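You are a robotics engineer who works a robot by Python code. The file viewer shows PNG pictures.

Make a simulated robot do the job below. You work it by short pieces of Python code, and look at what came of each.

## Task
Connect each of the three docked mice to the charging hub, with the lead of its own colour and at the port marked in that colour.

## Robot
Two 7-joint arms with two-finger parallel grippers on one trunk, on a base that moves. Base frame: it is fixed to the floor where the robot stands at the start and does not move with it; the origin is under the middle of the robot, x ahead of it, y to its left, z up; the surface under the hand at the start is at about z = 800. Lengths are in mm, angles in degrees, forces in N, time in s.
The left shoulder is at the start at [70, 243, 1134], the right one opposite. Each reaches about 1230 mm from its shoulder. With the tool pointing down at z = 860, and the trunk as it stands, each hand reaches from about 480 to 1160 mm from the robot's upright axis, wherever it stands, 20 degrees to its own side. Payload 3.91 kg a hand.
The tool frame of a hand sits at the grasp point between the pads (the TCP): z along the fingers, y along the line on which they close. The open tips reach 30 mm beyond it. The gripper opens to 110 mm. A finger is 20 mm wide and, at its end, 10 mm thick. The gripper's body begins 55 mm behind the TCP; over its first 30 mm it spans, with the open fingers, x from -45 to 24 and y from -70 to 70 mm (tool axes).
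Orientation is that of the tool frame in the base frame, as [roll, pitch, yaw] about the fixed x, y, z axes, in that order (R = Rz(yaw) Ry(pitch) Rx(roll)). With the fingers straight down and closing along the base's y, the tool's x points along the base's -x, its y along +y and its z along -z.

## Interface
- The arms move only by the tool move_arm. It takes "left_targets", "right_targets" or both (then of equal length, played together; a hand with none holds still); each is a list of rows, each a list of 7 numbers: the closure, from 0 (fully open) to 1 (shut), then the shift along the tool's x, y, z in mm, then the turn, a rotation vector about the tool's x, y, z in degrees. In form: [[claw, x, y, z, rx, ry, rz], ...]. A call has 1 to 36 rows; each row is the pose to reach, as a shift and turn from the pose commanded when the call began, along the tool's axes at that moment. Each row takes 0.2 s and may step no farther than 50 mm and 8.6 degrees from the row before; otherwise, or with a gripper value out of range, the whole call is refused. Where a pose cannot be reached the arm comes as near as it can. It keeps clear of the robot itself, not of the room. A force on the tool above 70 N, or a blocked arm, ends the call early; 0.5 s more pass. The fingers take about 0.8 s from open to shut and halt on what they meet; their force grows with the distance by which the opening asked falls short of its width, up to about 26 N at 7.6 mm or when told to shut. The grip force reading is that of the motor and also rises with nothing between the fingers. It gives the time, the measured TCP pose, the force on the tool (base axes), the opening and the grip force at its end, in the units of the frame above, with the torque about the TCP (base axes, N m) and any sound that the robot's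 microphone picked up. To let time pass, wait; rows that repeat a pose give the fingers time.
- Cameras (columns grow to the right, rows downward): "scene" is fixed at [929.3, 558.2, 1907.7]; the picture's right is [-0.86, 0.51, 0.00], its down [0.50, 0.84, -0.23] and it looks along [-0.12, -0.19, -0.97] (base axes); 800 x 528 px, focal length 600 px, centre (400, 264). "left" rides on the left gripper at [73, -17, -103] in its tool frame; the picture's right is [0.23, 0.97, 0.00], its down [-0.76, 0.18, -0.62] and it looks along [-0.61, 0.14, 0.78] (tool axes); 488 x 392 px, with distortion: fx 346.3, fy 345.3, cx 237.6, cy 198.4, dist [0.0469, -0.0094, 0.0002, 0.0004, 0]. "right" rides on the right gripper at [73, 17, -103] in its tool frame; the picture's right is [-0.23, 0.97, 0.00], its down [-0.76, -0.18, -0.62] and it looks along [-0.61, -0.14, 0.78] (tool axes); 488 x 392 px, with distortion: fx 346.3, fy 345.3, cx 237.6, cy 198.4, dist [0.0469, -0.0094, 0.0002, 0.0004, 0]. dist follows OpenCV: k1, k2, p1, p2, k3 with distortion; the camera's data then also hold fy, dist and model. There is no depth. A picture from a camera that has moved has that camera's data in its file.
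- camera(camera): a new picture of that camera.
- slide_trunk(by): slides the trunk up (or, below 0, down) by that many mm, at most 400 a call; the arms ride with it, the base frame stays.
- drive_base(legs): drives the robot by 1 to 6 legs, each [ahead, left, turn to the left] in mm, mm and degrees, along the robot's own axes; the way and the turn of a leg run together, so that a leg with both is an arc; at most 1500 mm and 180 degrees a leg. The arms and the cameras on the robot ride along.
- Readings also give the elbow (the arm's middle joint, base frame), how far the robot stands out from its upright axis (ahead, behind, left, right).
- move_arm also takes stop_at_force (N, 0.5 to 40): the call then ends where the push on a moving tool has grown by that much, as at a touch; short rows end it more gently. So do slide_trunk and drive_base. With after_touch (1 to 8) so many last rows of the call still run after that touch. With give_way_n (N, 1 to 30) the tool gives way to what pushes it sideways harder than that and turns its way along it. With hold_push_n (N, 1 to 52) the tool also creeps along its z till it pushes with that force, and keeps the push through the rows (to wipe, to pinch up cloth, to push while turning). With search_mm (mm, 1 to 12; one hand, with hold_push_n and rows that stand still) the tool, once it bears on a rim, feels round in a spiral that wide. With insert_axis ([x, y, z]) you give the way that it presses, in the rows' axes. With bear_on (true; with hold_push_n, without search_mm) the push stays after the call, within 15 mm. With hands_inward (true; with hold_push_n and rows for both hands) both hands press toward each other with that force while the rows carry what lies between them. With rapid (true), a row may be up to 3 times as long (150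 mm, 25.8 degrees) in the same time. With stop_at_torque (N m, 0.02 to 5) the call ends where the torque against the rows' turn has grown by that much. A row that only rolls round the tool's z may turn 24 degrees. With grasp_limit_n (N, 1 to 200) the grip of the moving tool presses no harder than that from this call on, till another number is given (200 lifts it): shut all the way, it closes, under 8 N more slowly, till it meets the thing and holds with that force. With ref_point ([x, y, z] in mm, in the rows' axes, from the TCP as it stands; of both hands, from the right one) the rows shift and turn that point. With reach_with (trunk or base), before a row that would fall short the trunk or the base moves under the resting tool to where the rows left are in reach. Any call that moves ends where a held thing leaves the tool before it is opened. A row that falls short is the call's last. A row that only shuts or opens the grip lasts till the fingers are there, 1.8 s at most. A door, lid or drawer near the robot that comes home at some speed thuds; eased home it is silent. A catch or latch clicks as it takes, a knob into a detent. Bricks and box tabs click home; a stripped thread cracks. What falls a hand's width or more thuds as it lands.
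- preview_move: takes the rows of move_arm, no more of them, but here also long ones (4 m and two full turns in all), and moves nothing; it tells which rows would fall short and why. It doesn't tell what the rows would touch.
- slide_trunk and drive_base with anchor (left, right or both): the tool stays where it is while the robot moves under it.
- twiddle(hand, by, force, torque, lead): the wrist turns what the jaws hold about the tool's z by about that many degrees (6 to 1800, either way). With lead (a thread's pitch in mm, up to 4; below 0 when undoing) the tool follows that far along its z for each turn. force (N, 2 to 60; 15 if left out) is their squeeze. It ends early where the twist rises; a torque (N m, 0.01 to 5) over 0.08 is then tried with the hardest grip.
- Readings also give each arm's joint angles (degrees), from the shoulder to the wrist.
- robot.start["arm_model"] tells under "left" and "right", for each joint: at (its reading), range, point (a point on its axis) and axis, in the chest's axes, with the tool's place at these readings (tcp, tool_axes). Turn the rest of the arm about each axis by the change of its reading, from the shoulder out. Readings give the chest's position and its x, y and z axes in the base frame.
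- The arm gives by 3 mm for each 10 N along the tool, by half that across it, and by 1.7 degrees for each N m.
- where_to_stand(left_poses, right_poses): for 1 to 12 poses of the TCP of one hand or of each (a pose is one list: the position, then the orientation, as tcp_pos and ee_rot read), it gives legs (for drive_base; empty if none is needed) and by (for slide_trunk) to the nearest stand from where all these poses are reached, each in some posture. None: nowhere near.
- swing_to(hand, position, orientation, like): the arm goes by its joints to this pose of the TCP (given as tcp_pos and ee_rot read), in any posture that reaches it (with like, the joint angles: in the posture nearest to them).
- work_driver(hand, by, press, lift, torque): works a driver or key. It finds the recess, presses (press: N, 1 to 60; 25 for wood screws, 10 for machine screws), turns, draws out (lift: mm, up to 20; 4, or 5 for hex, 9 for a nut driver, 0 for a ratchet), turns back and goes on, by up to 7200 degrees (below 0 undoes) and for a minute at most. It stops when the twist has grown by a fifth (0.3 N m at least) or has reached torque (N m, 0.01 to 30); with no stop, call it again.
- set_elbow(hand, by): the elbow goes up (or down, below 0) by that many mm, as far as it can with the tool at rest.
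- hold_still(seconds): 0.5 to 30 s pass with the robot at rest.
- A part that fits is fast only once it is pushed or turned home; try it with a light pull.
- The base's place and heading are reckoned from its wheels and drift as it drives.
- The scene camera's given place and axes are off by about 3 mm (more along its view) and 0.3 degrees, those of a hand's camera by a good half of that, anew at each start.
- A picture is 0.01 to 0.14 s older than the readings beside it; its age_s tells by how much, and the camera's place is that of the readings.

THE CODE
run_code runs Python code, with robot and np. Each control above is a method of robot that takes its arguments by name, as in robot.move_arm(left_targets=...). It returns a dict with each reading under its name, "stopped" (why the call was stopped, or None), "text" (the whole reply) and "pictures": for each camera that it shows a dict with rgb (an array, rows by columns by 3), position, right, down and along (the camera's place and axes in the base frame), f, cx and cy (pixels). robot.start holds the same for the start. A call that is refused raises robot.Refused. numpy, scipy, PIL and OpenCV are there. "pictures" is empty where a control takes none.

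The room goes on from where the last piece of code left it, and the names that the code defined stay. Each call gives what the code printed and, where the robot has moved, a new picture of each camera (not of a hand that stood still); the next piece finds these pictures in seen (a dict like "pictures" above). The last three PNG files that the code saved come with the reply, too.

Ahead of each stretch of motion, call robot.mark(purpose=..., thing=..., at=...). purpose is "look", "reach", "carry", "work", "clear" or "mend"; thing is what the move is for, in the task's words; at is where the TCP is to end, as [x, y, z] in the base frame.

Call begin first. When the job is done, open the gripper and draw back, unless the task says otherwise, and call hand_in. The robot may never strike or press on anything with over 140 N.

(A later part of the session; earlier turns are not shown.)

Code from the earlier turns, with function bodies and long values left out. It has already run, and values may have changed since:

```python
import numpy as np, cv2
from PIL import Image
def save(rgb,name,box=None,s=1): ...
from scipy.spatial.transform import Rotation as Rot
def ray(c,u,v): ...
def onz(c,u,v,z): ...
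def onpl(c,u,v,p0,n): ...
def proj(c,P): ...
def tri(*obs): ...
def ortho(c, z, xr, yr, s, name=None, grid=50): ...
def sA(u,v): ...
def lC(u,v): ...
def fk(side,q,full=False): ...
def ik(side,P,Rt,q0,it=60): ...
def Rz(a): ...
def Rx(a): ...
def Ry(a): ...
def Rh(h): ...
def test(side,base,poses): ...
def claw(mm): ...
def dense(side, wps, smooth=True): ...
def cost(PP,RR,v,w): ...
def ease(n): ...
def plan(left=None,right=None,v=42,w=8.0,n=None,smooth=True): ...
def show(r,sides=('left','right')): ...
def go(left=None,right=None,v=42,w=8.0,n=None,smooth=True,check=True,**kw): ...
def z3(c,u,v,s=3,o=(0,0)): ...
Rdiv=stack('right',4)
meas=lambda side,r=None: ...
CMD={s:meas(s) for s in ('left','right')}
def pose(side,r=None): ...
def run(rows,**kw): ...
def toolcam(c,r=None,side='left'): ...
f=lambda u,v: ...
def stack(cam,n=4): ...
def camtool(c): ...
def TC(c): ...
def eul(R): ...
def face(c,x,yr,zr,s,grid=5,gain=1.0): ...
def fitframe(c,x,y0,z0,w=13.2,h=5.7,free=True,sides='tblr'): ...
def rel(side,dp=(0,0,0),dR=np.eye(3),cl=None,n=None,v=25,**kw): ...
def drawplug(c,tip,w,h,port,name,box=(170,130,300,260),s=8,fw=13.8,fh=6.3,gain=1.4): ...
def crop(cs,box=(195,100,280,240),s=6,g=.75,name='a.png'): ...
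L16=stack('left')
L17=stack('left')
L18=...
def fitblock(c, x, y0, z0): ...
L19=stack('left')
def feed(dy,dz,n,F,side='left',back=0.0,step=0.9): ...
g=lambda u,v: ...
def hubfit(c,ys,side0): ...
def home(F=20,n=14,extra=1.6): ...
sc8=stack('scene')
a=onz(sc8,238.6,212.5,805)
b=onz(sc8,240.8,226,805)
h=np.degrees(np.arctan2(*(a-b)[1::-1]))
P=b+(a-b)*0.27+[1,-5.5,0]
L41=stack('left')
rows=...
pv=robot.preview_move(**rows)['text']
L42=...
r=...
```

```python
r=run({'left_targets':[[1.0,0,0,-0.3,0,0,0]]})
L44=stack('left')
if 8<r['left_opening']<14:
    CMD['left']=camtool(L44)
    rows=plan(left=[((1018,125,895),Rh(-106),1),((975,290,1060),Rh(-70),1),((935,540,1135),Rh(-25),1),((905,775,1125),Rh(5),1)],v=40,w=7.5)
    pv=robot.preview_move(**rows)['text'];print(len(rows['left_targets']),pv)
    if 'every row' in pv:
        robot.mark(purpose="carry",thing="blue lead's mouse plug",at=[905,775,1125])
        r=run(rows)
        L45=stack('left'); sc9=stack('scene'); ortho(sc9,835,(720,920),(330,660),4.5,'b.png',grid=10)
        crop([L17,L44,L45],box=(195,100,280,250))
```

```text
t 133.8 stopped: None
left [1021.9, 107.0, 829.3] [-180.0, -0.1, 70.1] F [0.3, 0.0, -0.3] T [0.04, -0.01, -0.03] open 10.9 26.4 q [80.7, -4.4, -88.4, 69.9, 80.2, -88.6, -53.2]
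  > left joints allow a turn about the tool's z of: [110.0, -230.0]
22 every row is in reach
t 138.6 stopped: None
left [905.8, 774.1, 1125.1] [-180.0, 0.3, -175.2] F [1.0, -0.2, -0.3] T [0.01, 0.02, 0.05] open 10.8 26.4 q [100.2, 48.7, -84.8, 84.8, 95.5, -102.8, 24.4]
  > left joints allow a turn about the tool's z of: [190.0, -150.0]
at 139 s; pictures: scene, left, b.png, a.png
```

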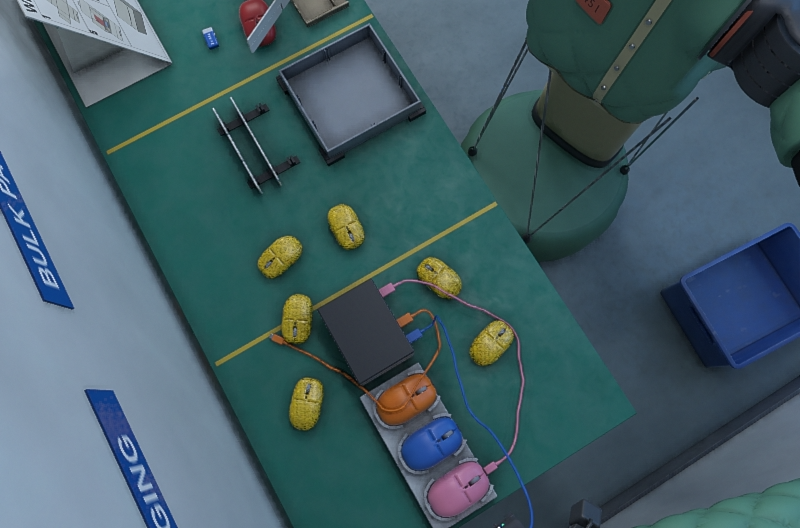

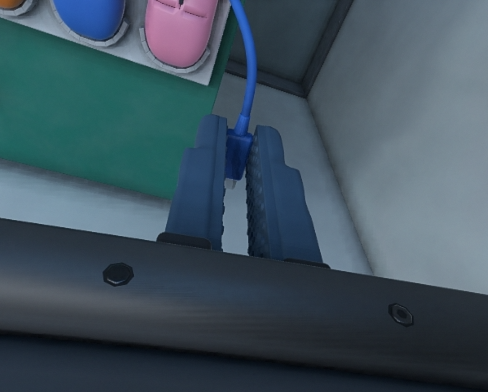

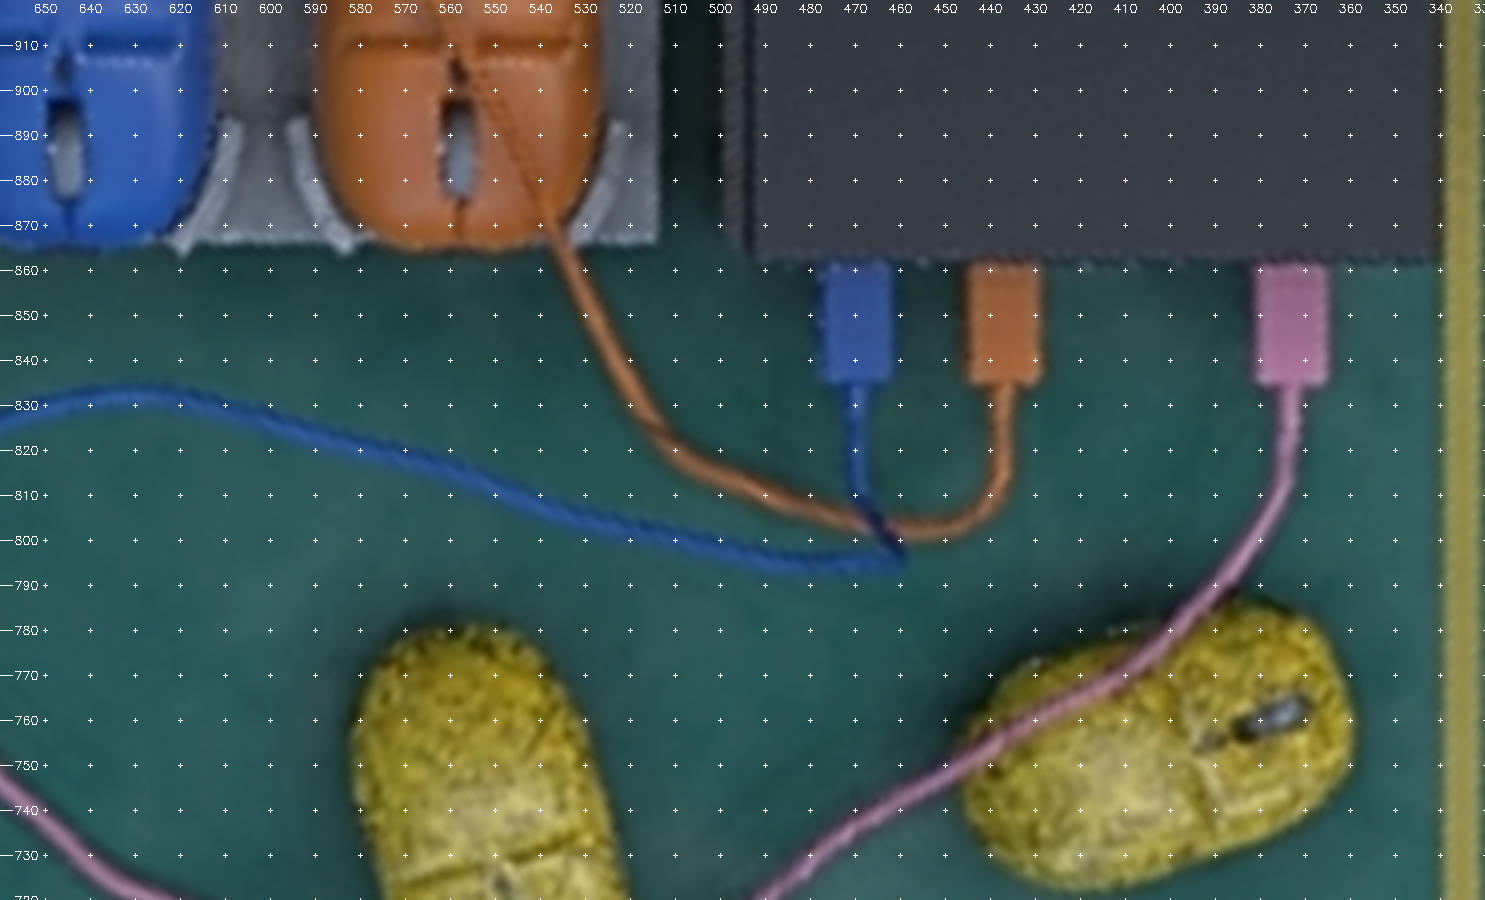

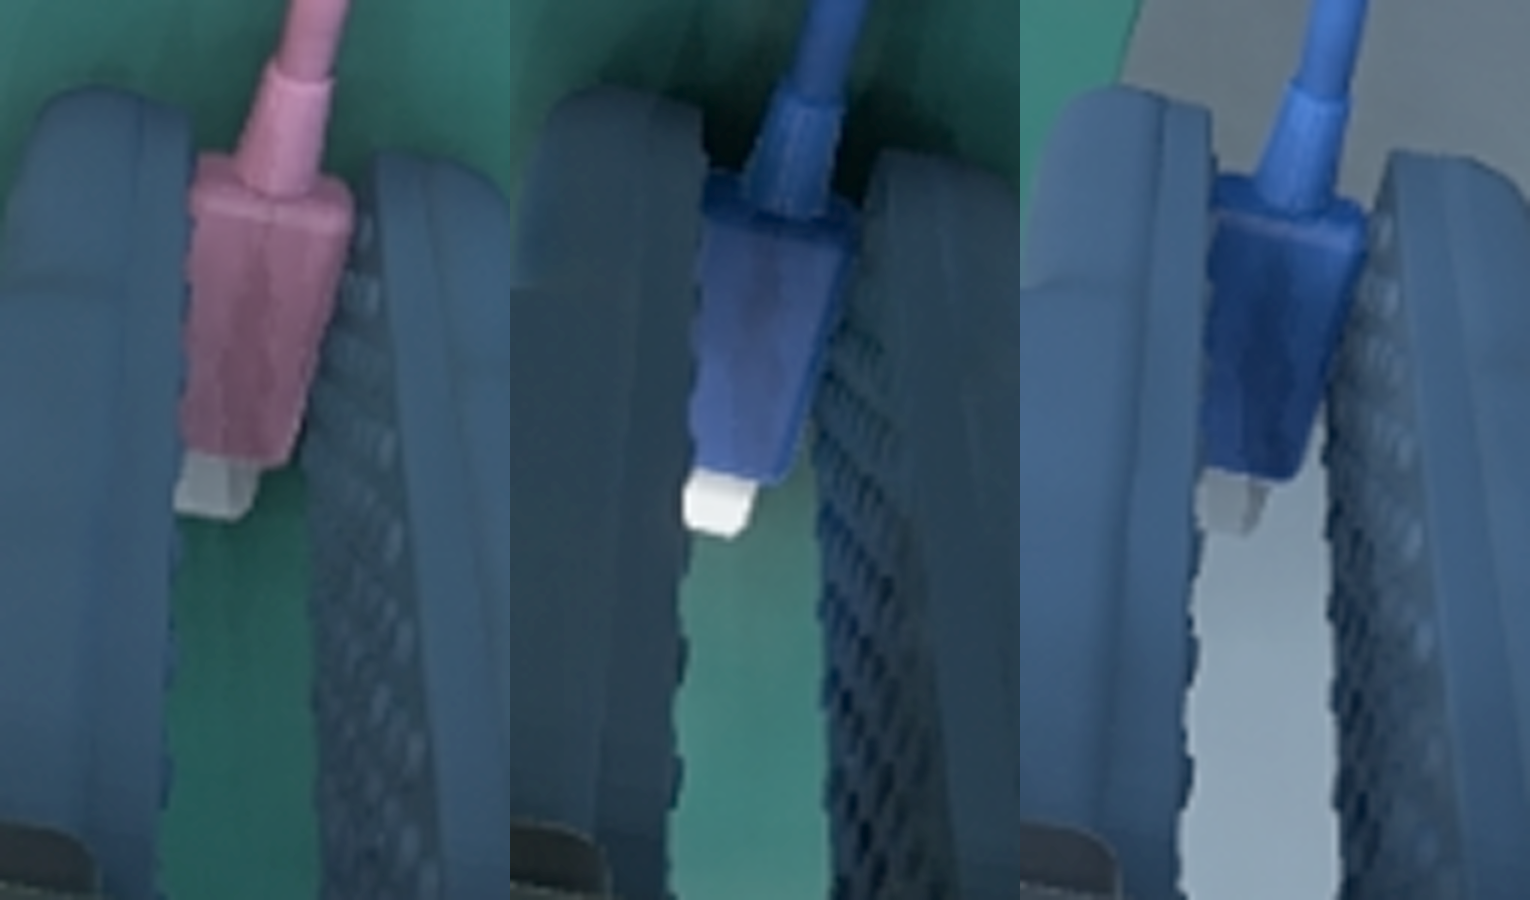

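```python
Rn=stack('right'); crop([Rdiv,Rn],box=(200,50,280,150),s=7,name='b.png')
CMD['right']=meas('right')
rows=plan(right=[((760,170,1010),Rh(66),1),((778,350,985),Rh(87),1),((786,424,945),Rh(89.8),1),((788,426,905),Rh(89.8),1)],v=40,w=7)
pv=robot.preview_move(**rows)['text'];print(len(rows['right_targets']),pv)
if 'every row' in pv:
    robot.mark(purpose="carry",thing="divider, back to its place",at=[788,426,905])
    r=run(rows)
    R3=stack('right'); save(R3['rgb'],'a.png',(60,0,420,270),4)
```

```text
19 every row is in reach
t 143.7 stopped: None
right [786.7, 423.0, 906.0] [-179.9, 0.3, -90.1] F [0.4, 0.0, 0.2] T [-0.02, 0.01, -0.03] open 1.2 25.8 q [83.9, 25.2, -85.9, 112.5, -95.3, 93.0, -165.4]
  > right joints allow a turn about the tool's z of: [340.0, 0.0]
at 144 s; pictures: scene, right, b.png, a.png
```

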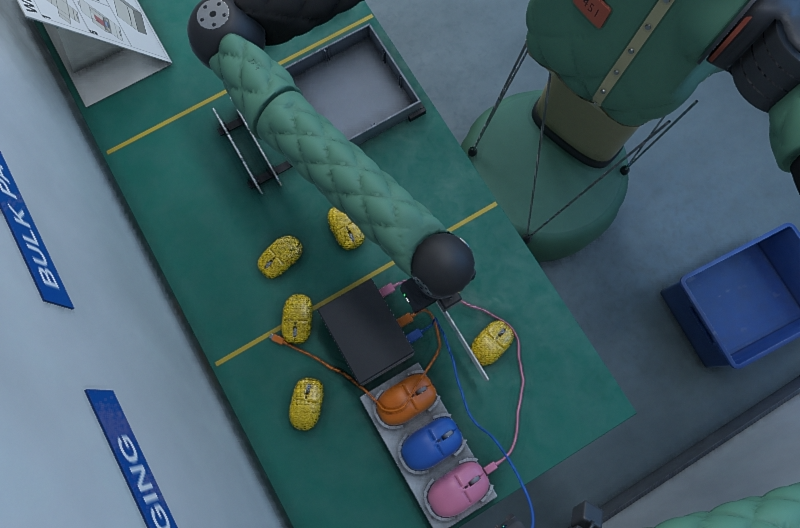

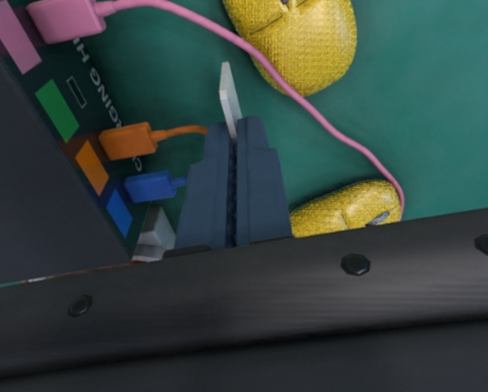

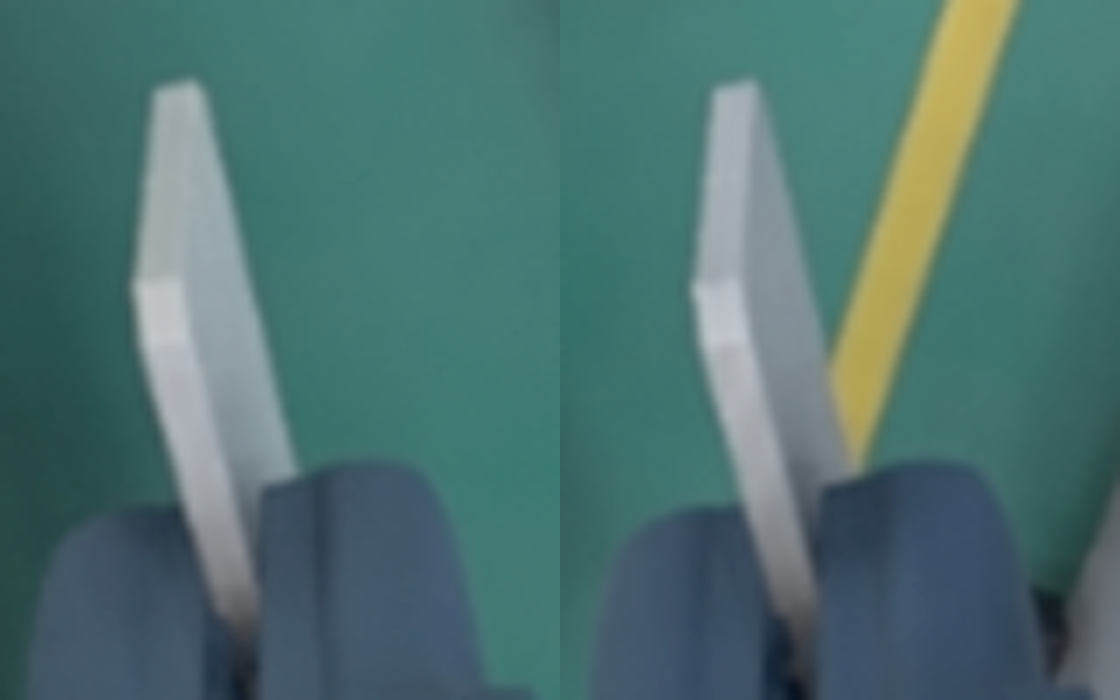

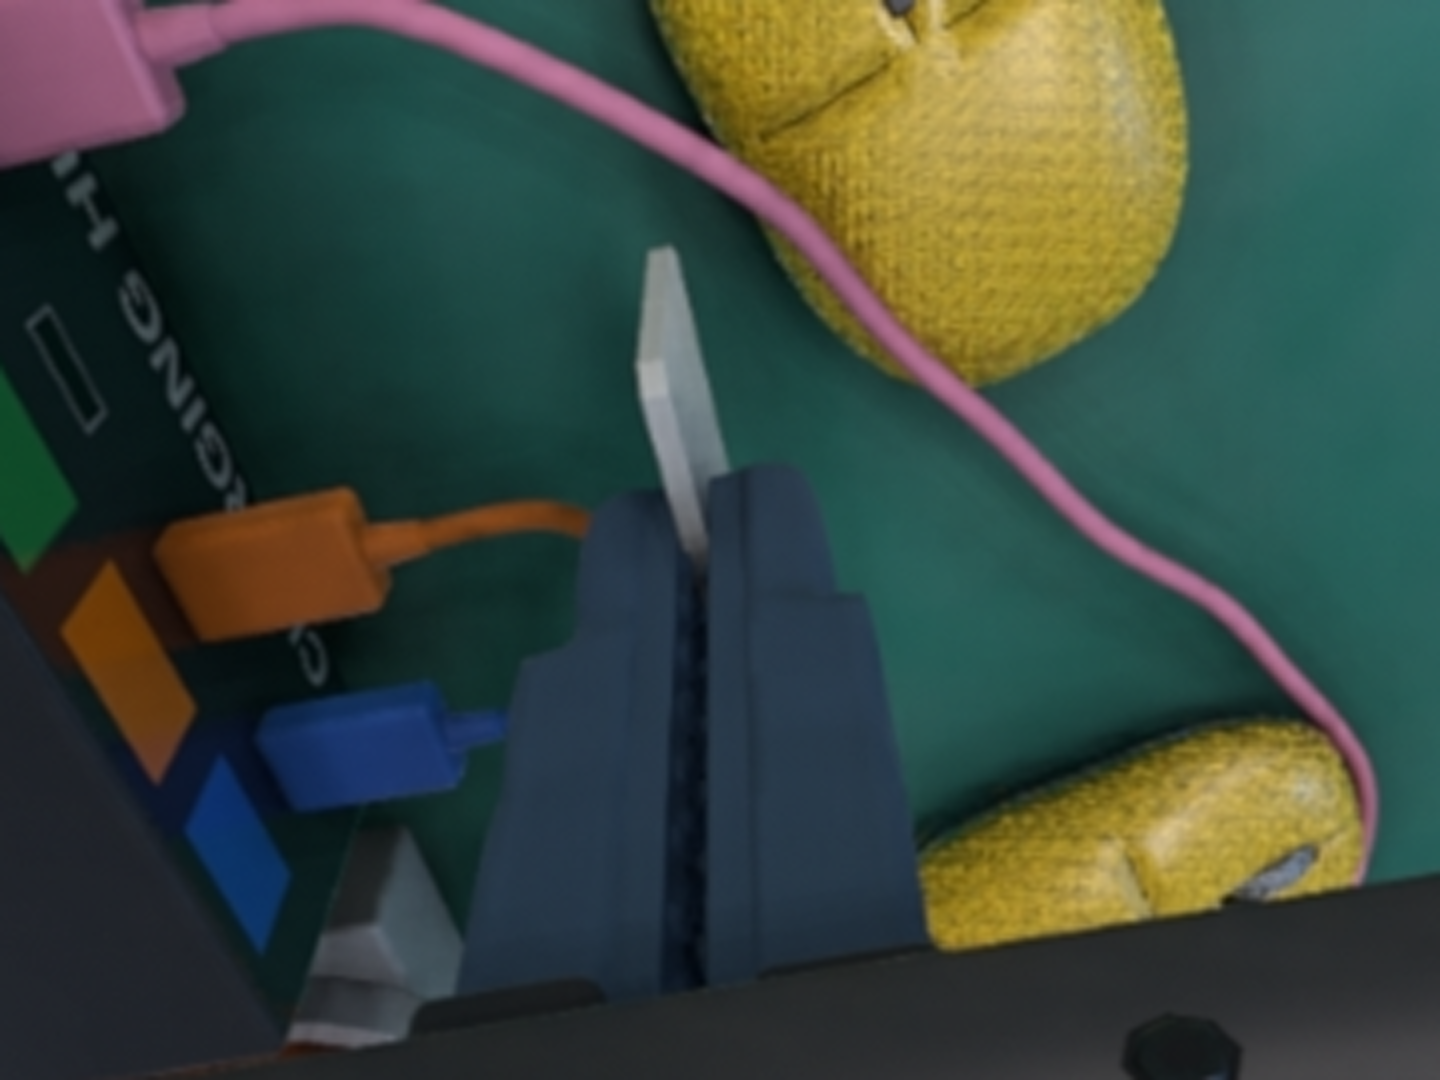

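```python
f=lambda u,v: z3(R3,u,v,4,(60,0))
print('mouse edge',[onz(*f(u,v),806) for u,v in((652,5),(710,130),(790,275))])
print('pink',[onz(*f(u,v),z) for u,v,z in((500,55,834),(620,115,832),(760,190,829))])
CMD['right']=meas('right')
Rg=Rot.from_euler('xyz',[-179.9,0,-89.8],degrees=True).as_matrix()
robot.mark(purpose="carry",thing="divider, back to its place",at=[792,426,854.5])
r=go(right=[((790,425.5,885),Rg,1),((792,426,859.5),Rg,1)],v=14)
if abs(r['right_contact_force'][2])<3:
    r=run({'right_targets':[[1,0,0,0.9*k,0,0,0] for k in range(1,11)]},stop_at_force=2)
R4=stack('right'); save(R4['rgb'],'a.png',(60,0,420,270),4); sc10=stack('scene'); ortho(sc10,835,(720,920),(330,660),4.5,'b.png',grid=10);
```

```text
mouse edge [array([783.85, 379.28, 806.  ]), array([779.98, 395.01, 806.  ]), array([773.19, 416.04, 806.  ])]
pink [array([799.45, 375.88, 834.  ]), array([788.28, 385.13, 832.  ]), array([774.27, 397.59, 829.  ])]
t 145.2 stopped: None
right [792.6, 426.3, 859.3] [179.8, -0.2, -90.1] F [0.9, 0.5, 0.4] T [-0.02, 0.0, 0.02] open 1.2 25.8 q [81.4, 24.7, -88.2, 110.8, -98.3, 91.1, -166.6]
  > right joints allow a turn about the tool's z of: [340.0, 0.0]
t 146.8 stopped: stopped in row 5 (right hand): the force on the tool changed by as much as was asked; the commanded pose now lies on the row's line, as far along as the tool got
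right [793.1, 426.5, 855.9] [179.8, -0.2, -90.1] F [-0.1, -1.0, -0.5] T [-0.02, 0.0, -0.03] open 1.2 26.1 q [81.2, 24.7, -88.3, 110.8, -98.6, 90.9, -166.6]
  > right joints allow a turn about the tool's z of: [340.0, 0.0]
  > stopped in row 5 (right hand): the force on the tool changed by as much as was asked; the commanded pose now lies on the row's line, as far along as the tool got
at 147 s; pictures: scene, right, a.png, b.png
```

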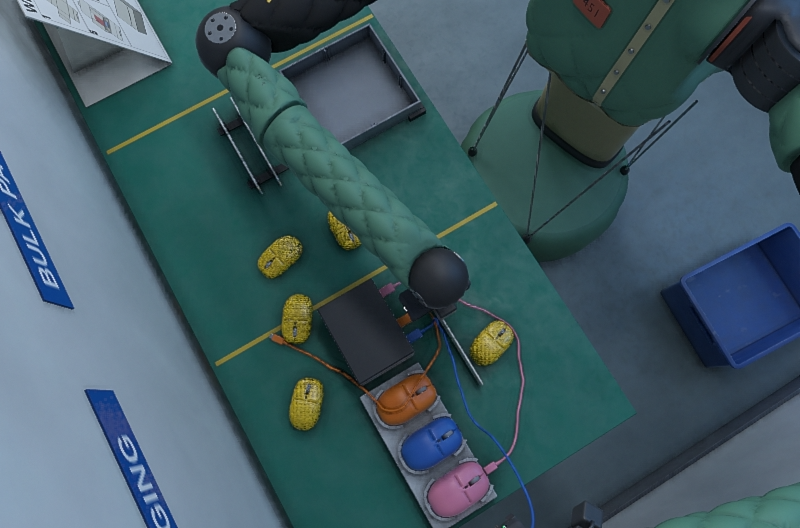

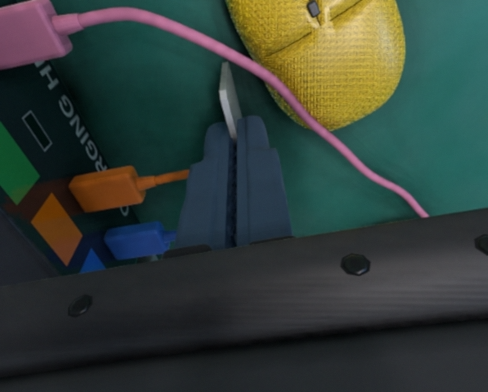

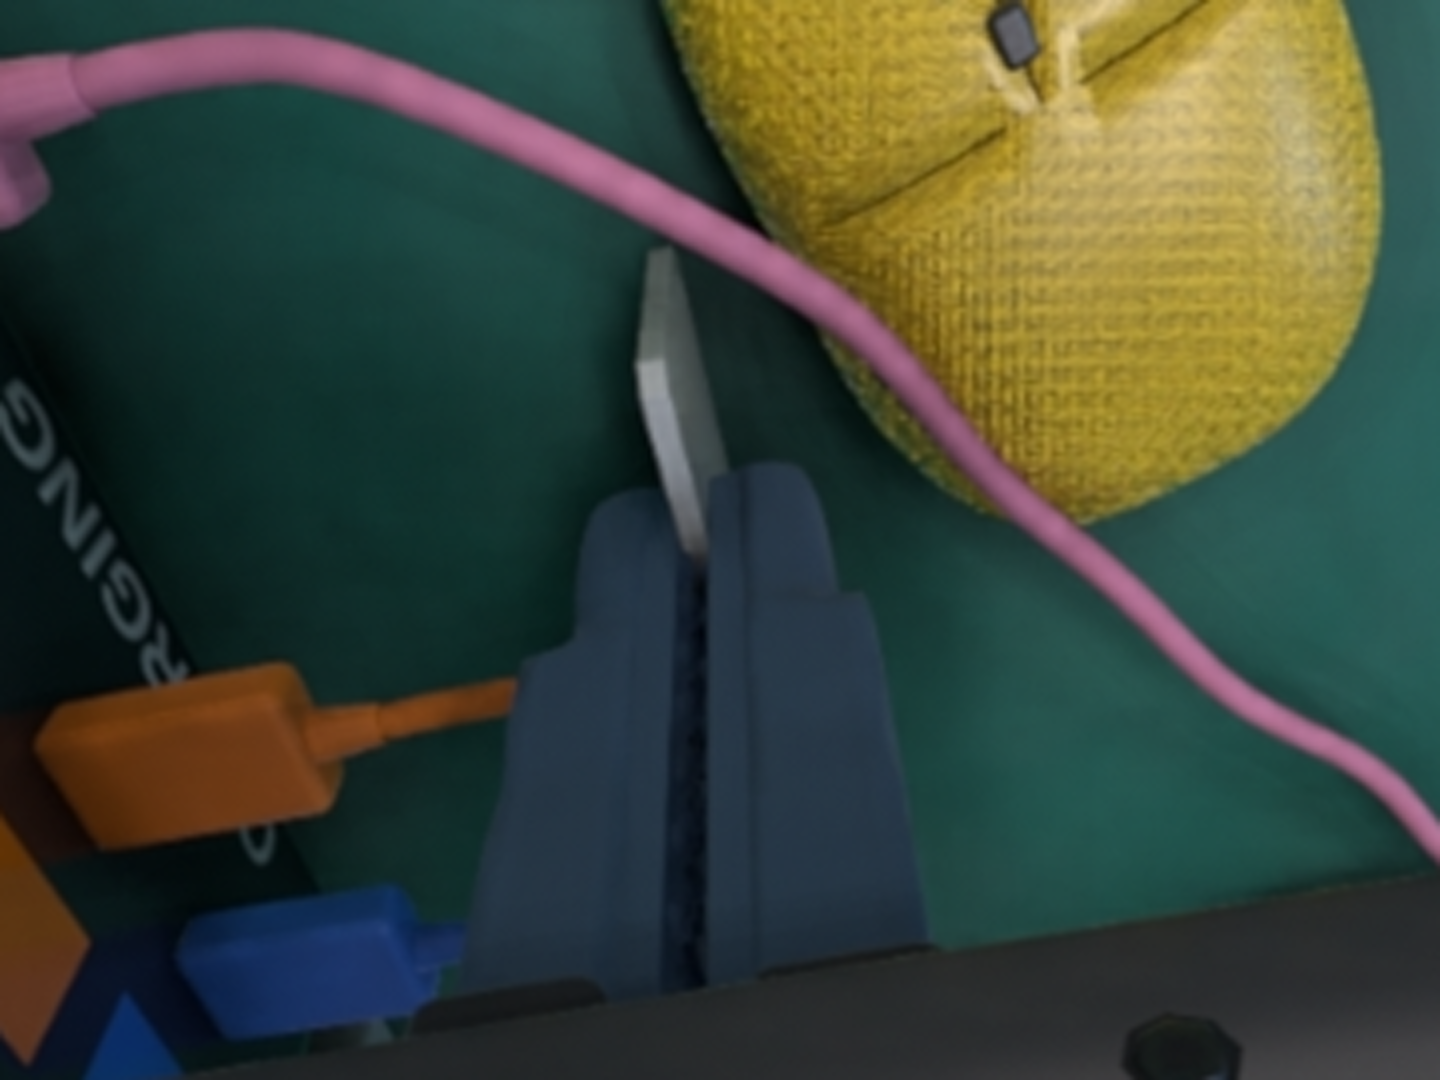

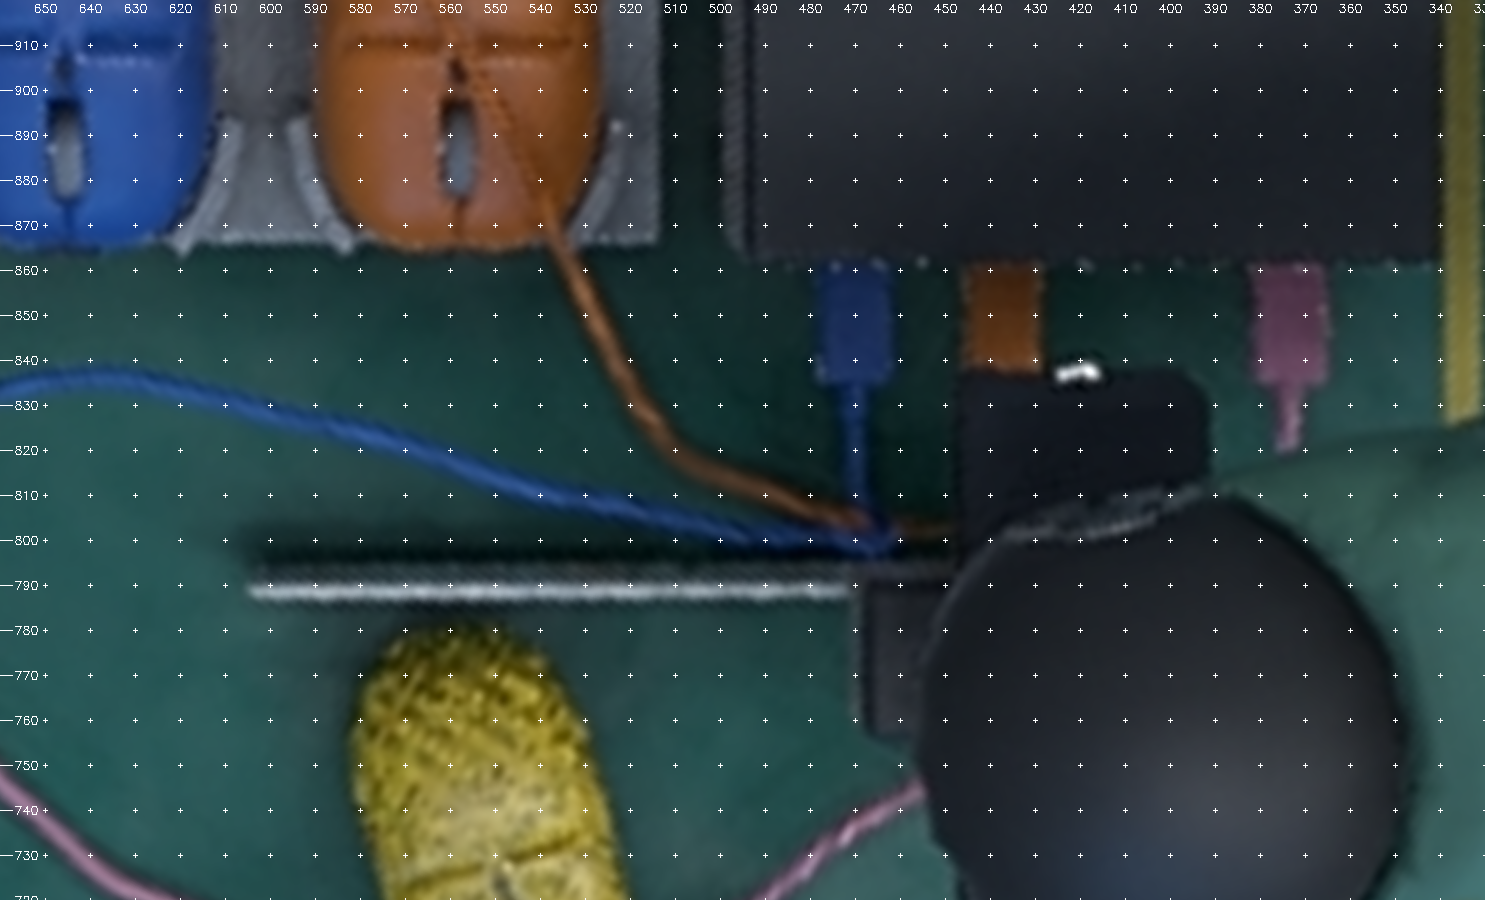

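```python
CMD['left']=camtool(stack('left',1))
rows=plan(left=[((730,735,1120),Rh(5),1),((610,650,1045),Rh(5),1),((690,628,935),Rh(2),1),((824,624,876),Rh(0),1)],v=38,w=7.5)
pv=robot.preview_move(**rows)['text'];print(len(rows['left_targets']),pv)
if 'every row' in pv:
    robot.mark(purpose="carry",thing="blue lead's mouse plug",at=[824,624,876])
    r=run(rows)
    L46=stack('left'); print(camtool(L46)[0],eul(camtool(L46)[1])); sc11=stack('scene'); ortho(sc11,835,(560,920),(330,760),3.2,'b.png',grid=20)
    crop([L18,L46],box=(195,100,280,250))
    for x in (868,869.5,871): print(x,fitblock(L46,x,634,837.5-(x-869)*1.2).round(2),fitblock(L46,x,549,837.5-(x-869)*1.2).round(2))
```

```text
19 every row is in reach
t 152.0 stopped: None
left [825.2, 621.9, 877.5] [180.0, -0.1, 179.9] F [-0.7, 0.0, 0.6] T [0.02, -0.01, 0.02] open 10.8 26.0 q [86.5, 51.1, -91.3, 109.1, 86.1, -86.8, 40.5]
  > left joints allow a turn about the tool's z of: [210.0, -130.0]
[825.1  621.88 877.03] [ 0.07  0.15 -0.27]
868 [634.46 837.82   6.13   4.64] [550.15 836.94  10.58   4.63]
869.5 [634.82 835.94   6.19   4.65] [549.43 835.07  10.72   4.69]
871 [635.2  834.08   6.27   4.73] [548.72 833.2   10.85   4.74]
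at 152 s; pictures: scene, left, b.png, a.png
```

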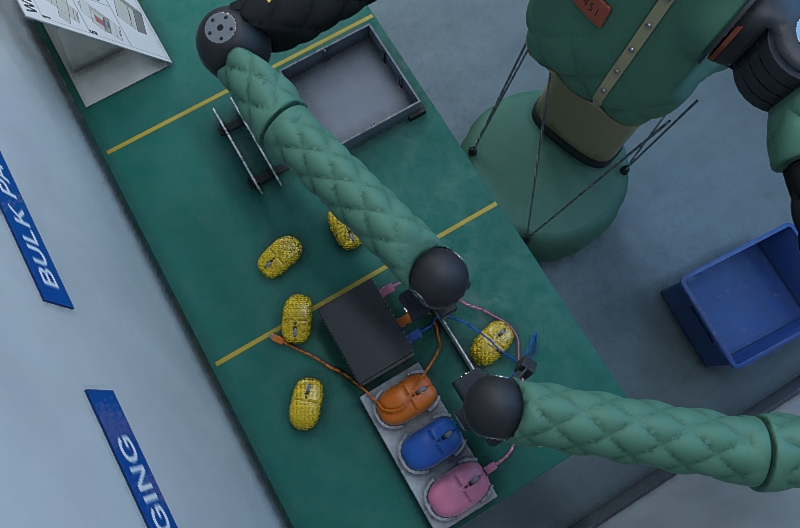

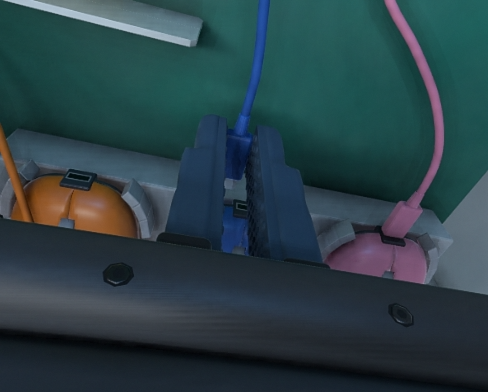

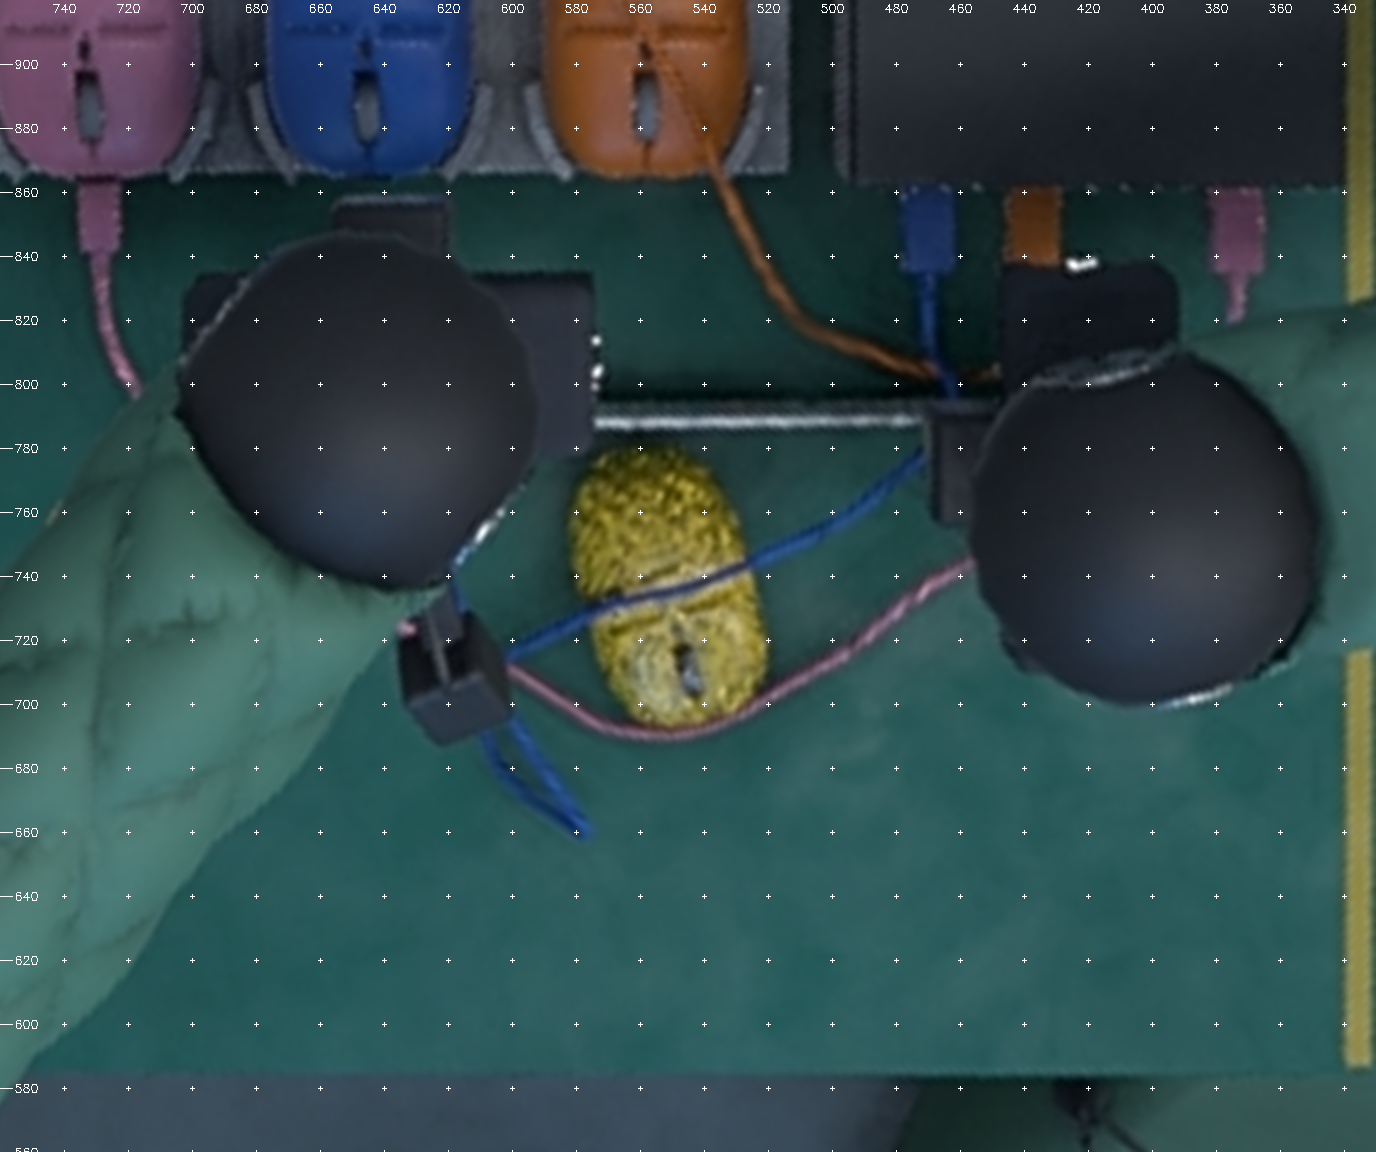

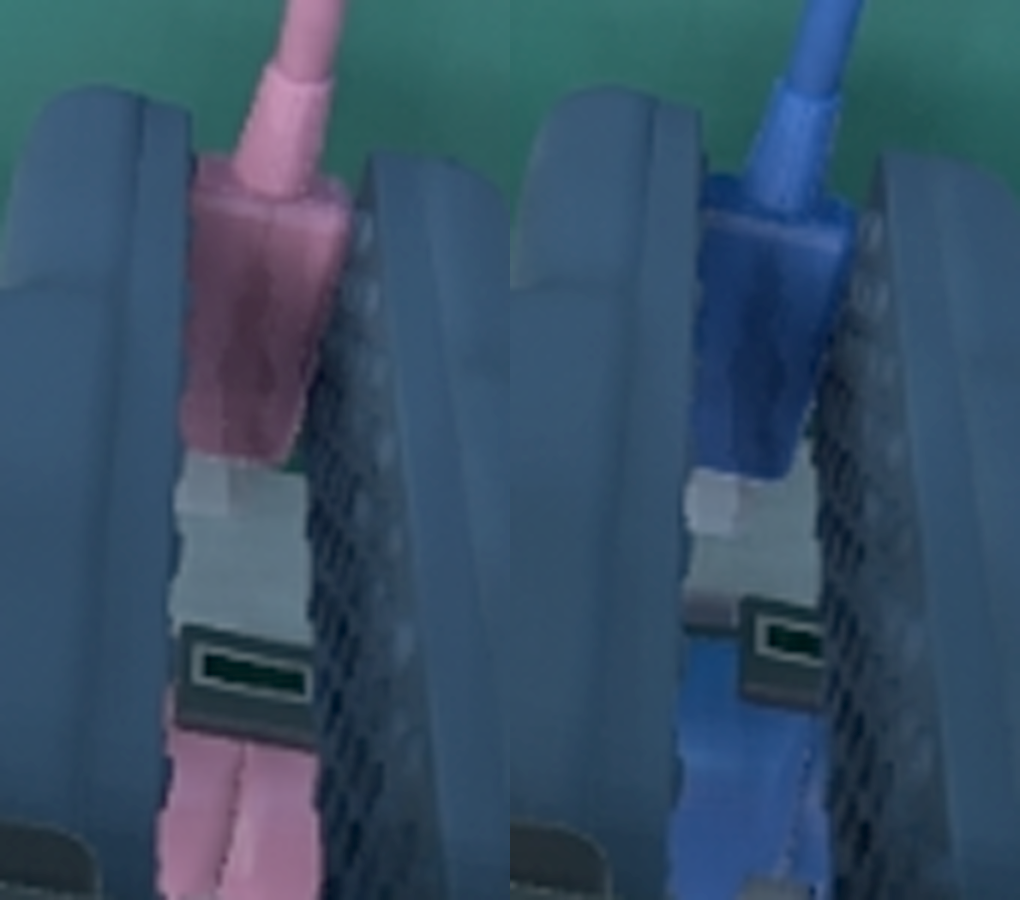

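```python
g=lambda c,u,v: z3(TC(c),u,v,6,(195,100))
print(onz(*g(L44,744-510,539),25.8),onz(*g(L44,793-510,483),23.8))
tip=np.array([-22.5,-0.3,27.05]); port=np.array([869.2,637.0,836.3])
CMD['left']=camtool(L46)
R=Rh(0); tgt=port-[2.5,0,0.6]-R@tip
robot.mark(purpose="carry",thing="blue lead's mouse plug",at=tgt.tolist())
r=go(left=[(tgt,R,1)],v=10)
L47=stack('left'); p,R=camtool(L47); print(p,eul(R),'tip',p+R@tip)
for x in (868,869.5,871): print(x,fitblock(L47,x,549,836.5-(x-869)*1.35).round(2))
A=[face(L47,869.5,(628,646),(828,850),36,grid=2,gain=1.6),face(L19,869.5,(712,730),(828,850),36,grid=2,gain=1.6)]
Image.fromarray(np.hstack(A)).save('a.png')
```

```text
[-22.93   3.92  25.8 ] [-15.42   6.04  23.8 ]
t 153.1 stopped: None
left [841.9, 637.5, 863.4] [-180.0, 0.4, -179.6] F [-0.4, -0.1, 0.6] T [-0.01, 0.01, 0.03] open 10.8 26.1 q [85.5, 50.5, -91.3, 106.0, 85.1, -85.7, 38.6]
  > left joints allow a turn about the tool's z of: [210.0, -130.0]
[842.92 637.79 863.69] [ 0.09 -0.44  0.25] tip [865.63 637.63 836.81]
868 [550.07 837.04  10.64   4.6 ]
869.5 [549.01 835.06  10.81   4.67]
871 [547.94 833.08  10.94   4.73]
at 153 s; pictures: scene, left, a.png
```

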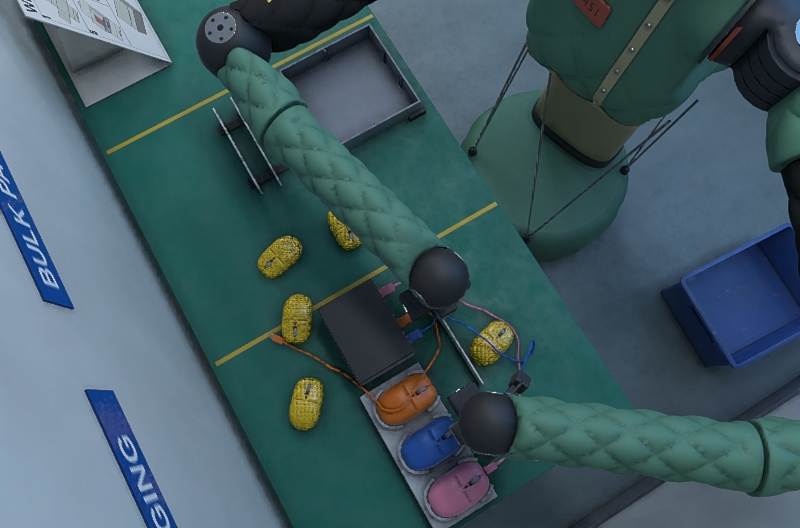

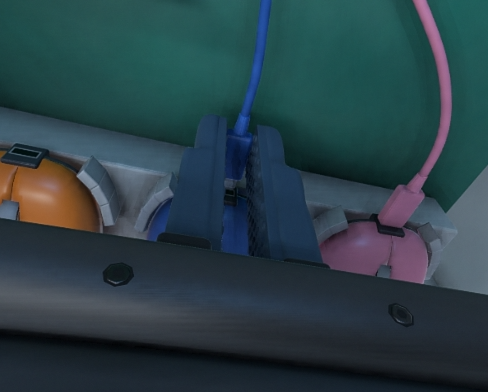

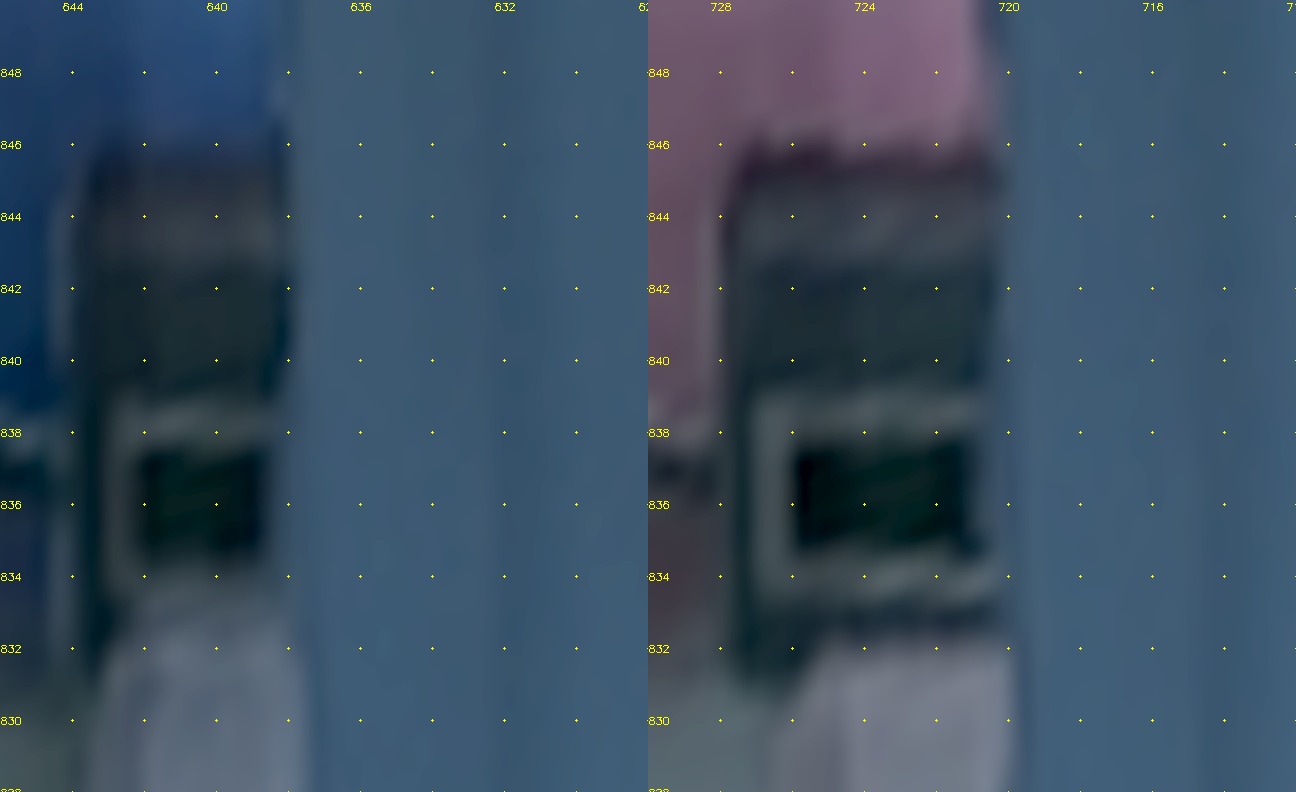

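```python
robot.mark(purpose="work",thing="blue lead's plug into the blue mouse",at=[853,637.4,863.8])
r=feed(-0.3,0.2,14,8)
L48=stack('left'); p,R=camtool(L48); print(p,eul(R),'tip',p+R@tip)
drawplug(L48,tip,8.3,2.6,None,'a.png',box=(205,160,265,220),s=13,gain=1.7)
```

```text
t 156.0 stopped: stopped in row 12 (left hand): the force on the tool changed by as much as was asked; the commanded pose now lies on the row's line, as far along as the tool got
left [848.6, 637.0, 862.5] [-179.8, 0.1, -179.8] F [-0.9, 0.3, -1.1] T [0.01, 0.02, 0.02] open 10.8 26.2 q [85.4, 49.9, -91.1, 105.0, 85.5, -86.0, 38.2]
  > left joints allow a turn about the tool's z of: [210.0, -130.0]
  > stopped in row 12 (left hand): the force on the tool changed by as much as was asked; the commanded pose now lies on the row's line, as far along as the tool got
[848.49 636.17 863.01] [-0.13 -0.03  0.24] tip [871.01 635.9  835.97]
at 156 s; pictures: scene, left, a.png
```

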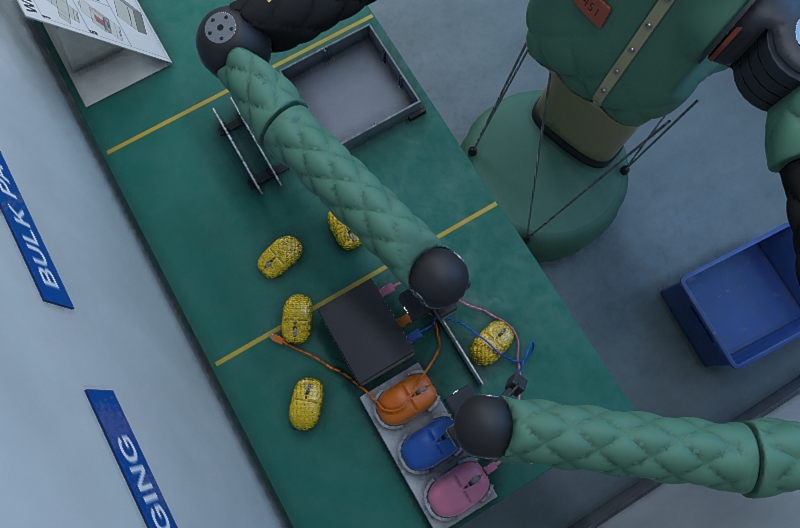

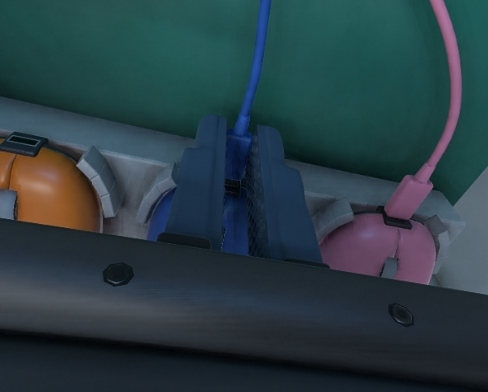

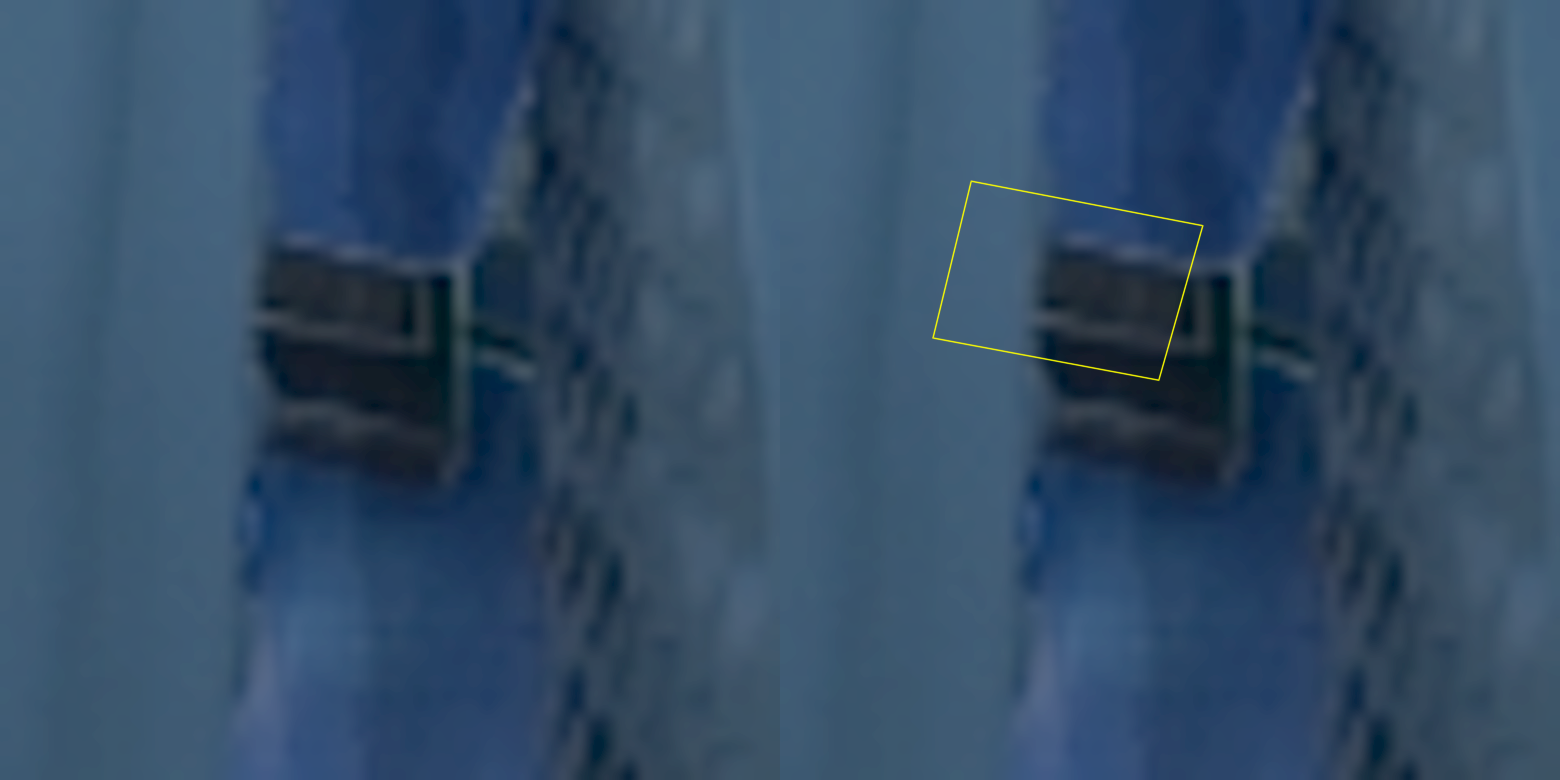

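```python
r,L49=home(19,extra=1.9)
```

```text
t 159.2 stopped: stopped in row 13 (left hand): the force on the tool changed by as much as was asked; the commanded pose now lies on the row's line, as far along as the tool got
left [851.6, 636.2, 864.5] [179.8, -0.3, -179.9] F [-4.4, 1.7, 1.1] T [0.03, 0.1, 0.01] open 10.8 25.7 q [85.3, 49.4, -90.9, 104.3, 85.4, -86.5, 37.8]
  > left joints allow a turn about the tool's z of: [200.0, -130.0]
  > heard: snap
  > stopped in row 13 (left hand): the force on the tool changed by as much as was asked; the commanded pose now lies on the row's line, as far along as the tool got
[852.85 636.77 862.86]
t 160.2 stopped: None
left [850.0, 637.1, 863.1] [-179.9, 0.2, -179.8] F [1.3, 0.3, -0.5] T [0.02, -0.04, 0.02] open 10.8 26.4 q [85.1, 49.7, -90.7, 104.7, 85.3, -86.1, 37.9]
  > left_mean force: [1.06, 0.12, -0.59]
  > right_mean force: [0.17, -0.1, -0.25]
  > left joints allow a turn about the tool's z of: [210.0, -130.0]
at 160 s; pictures: scene, a.png
```

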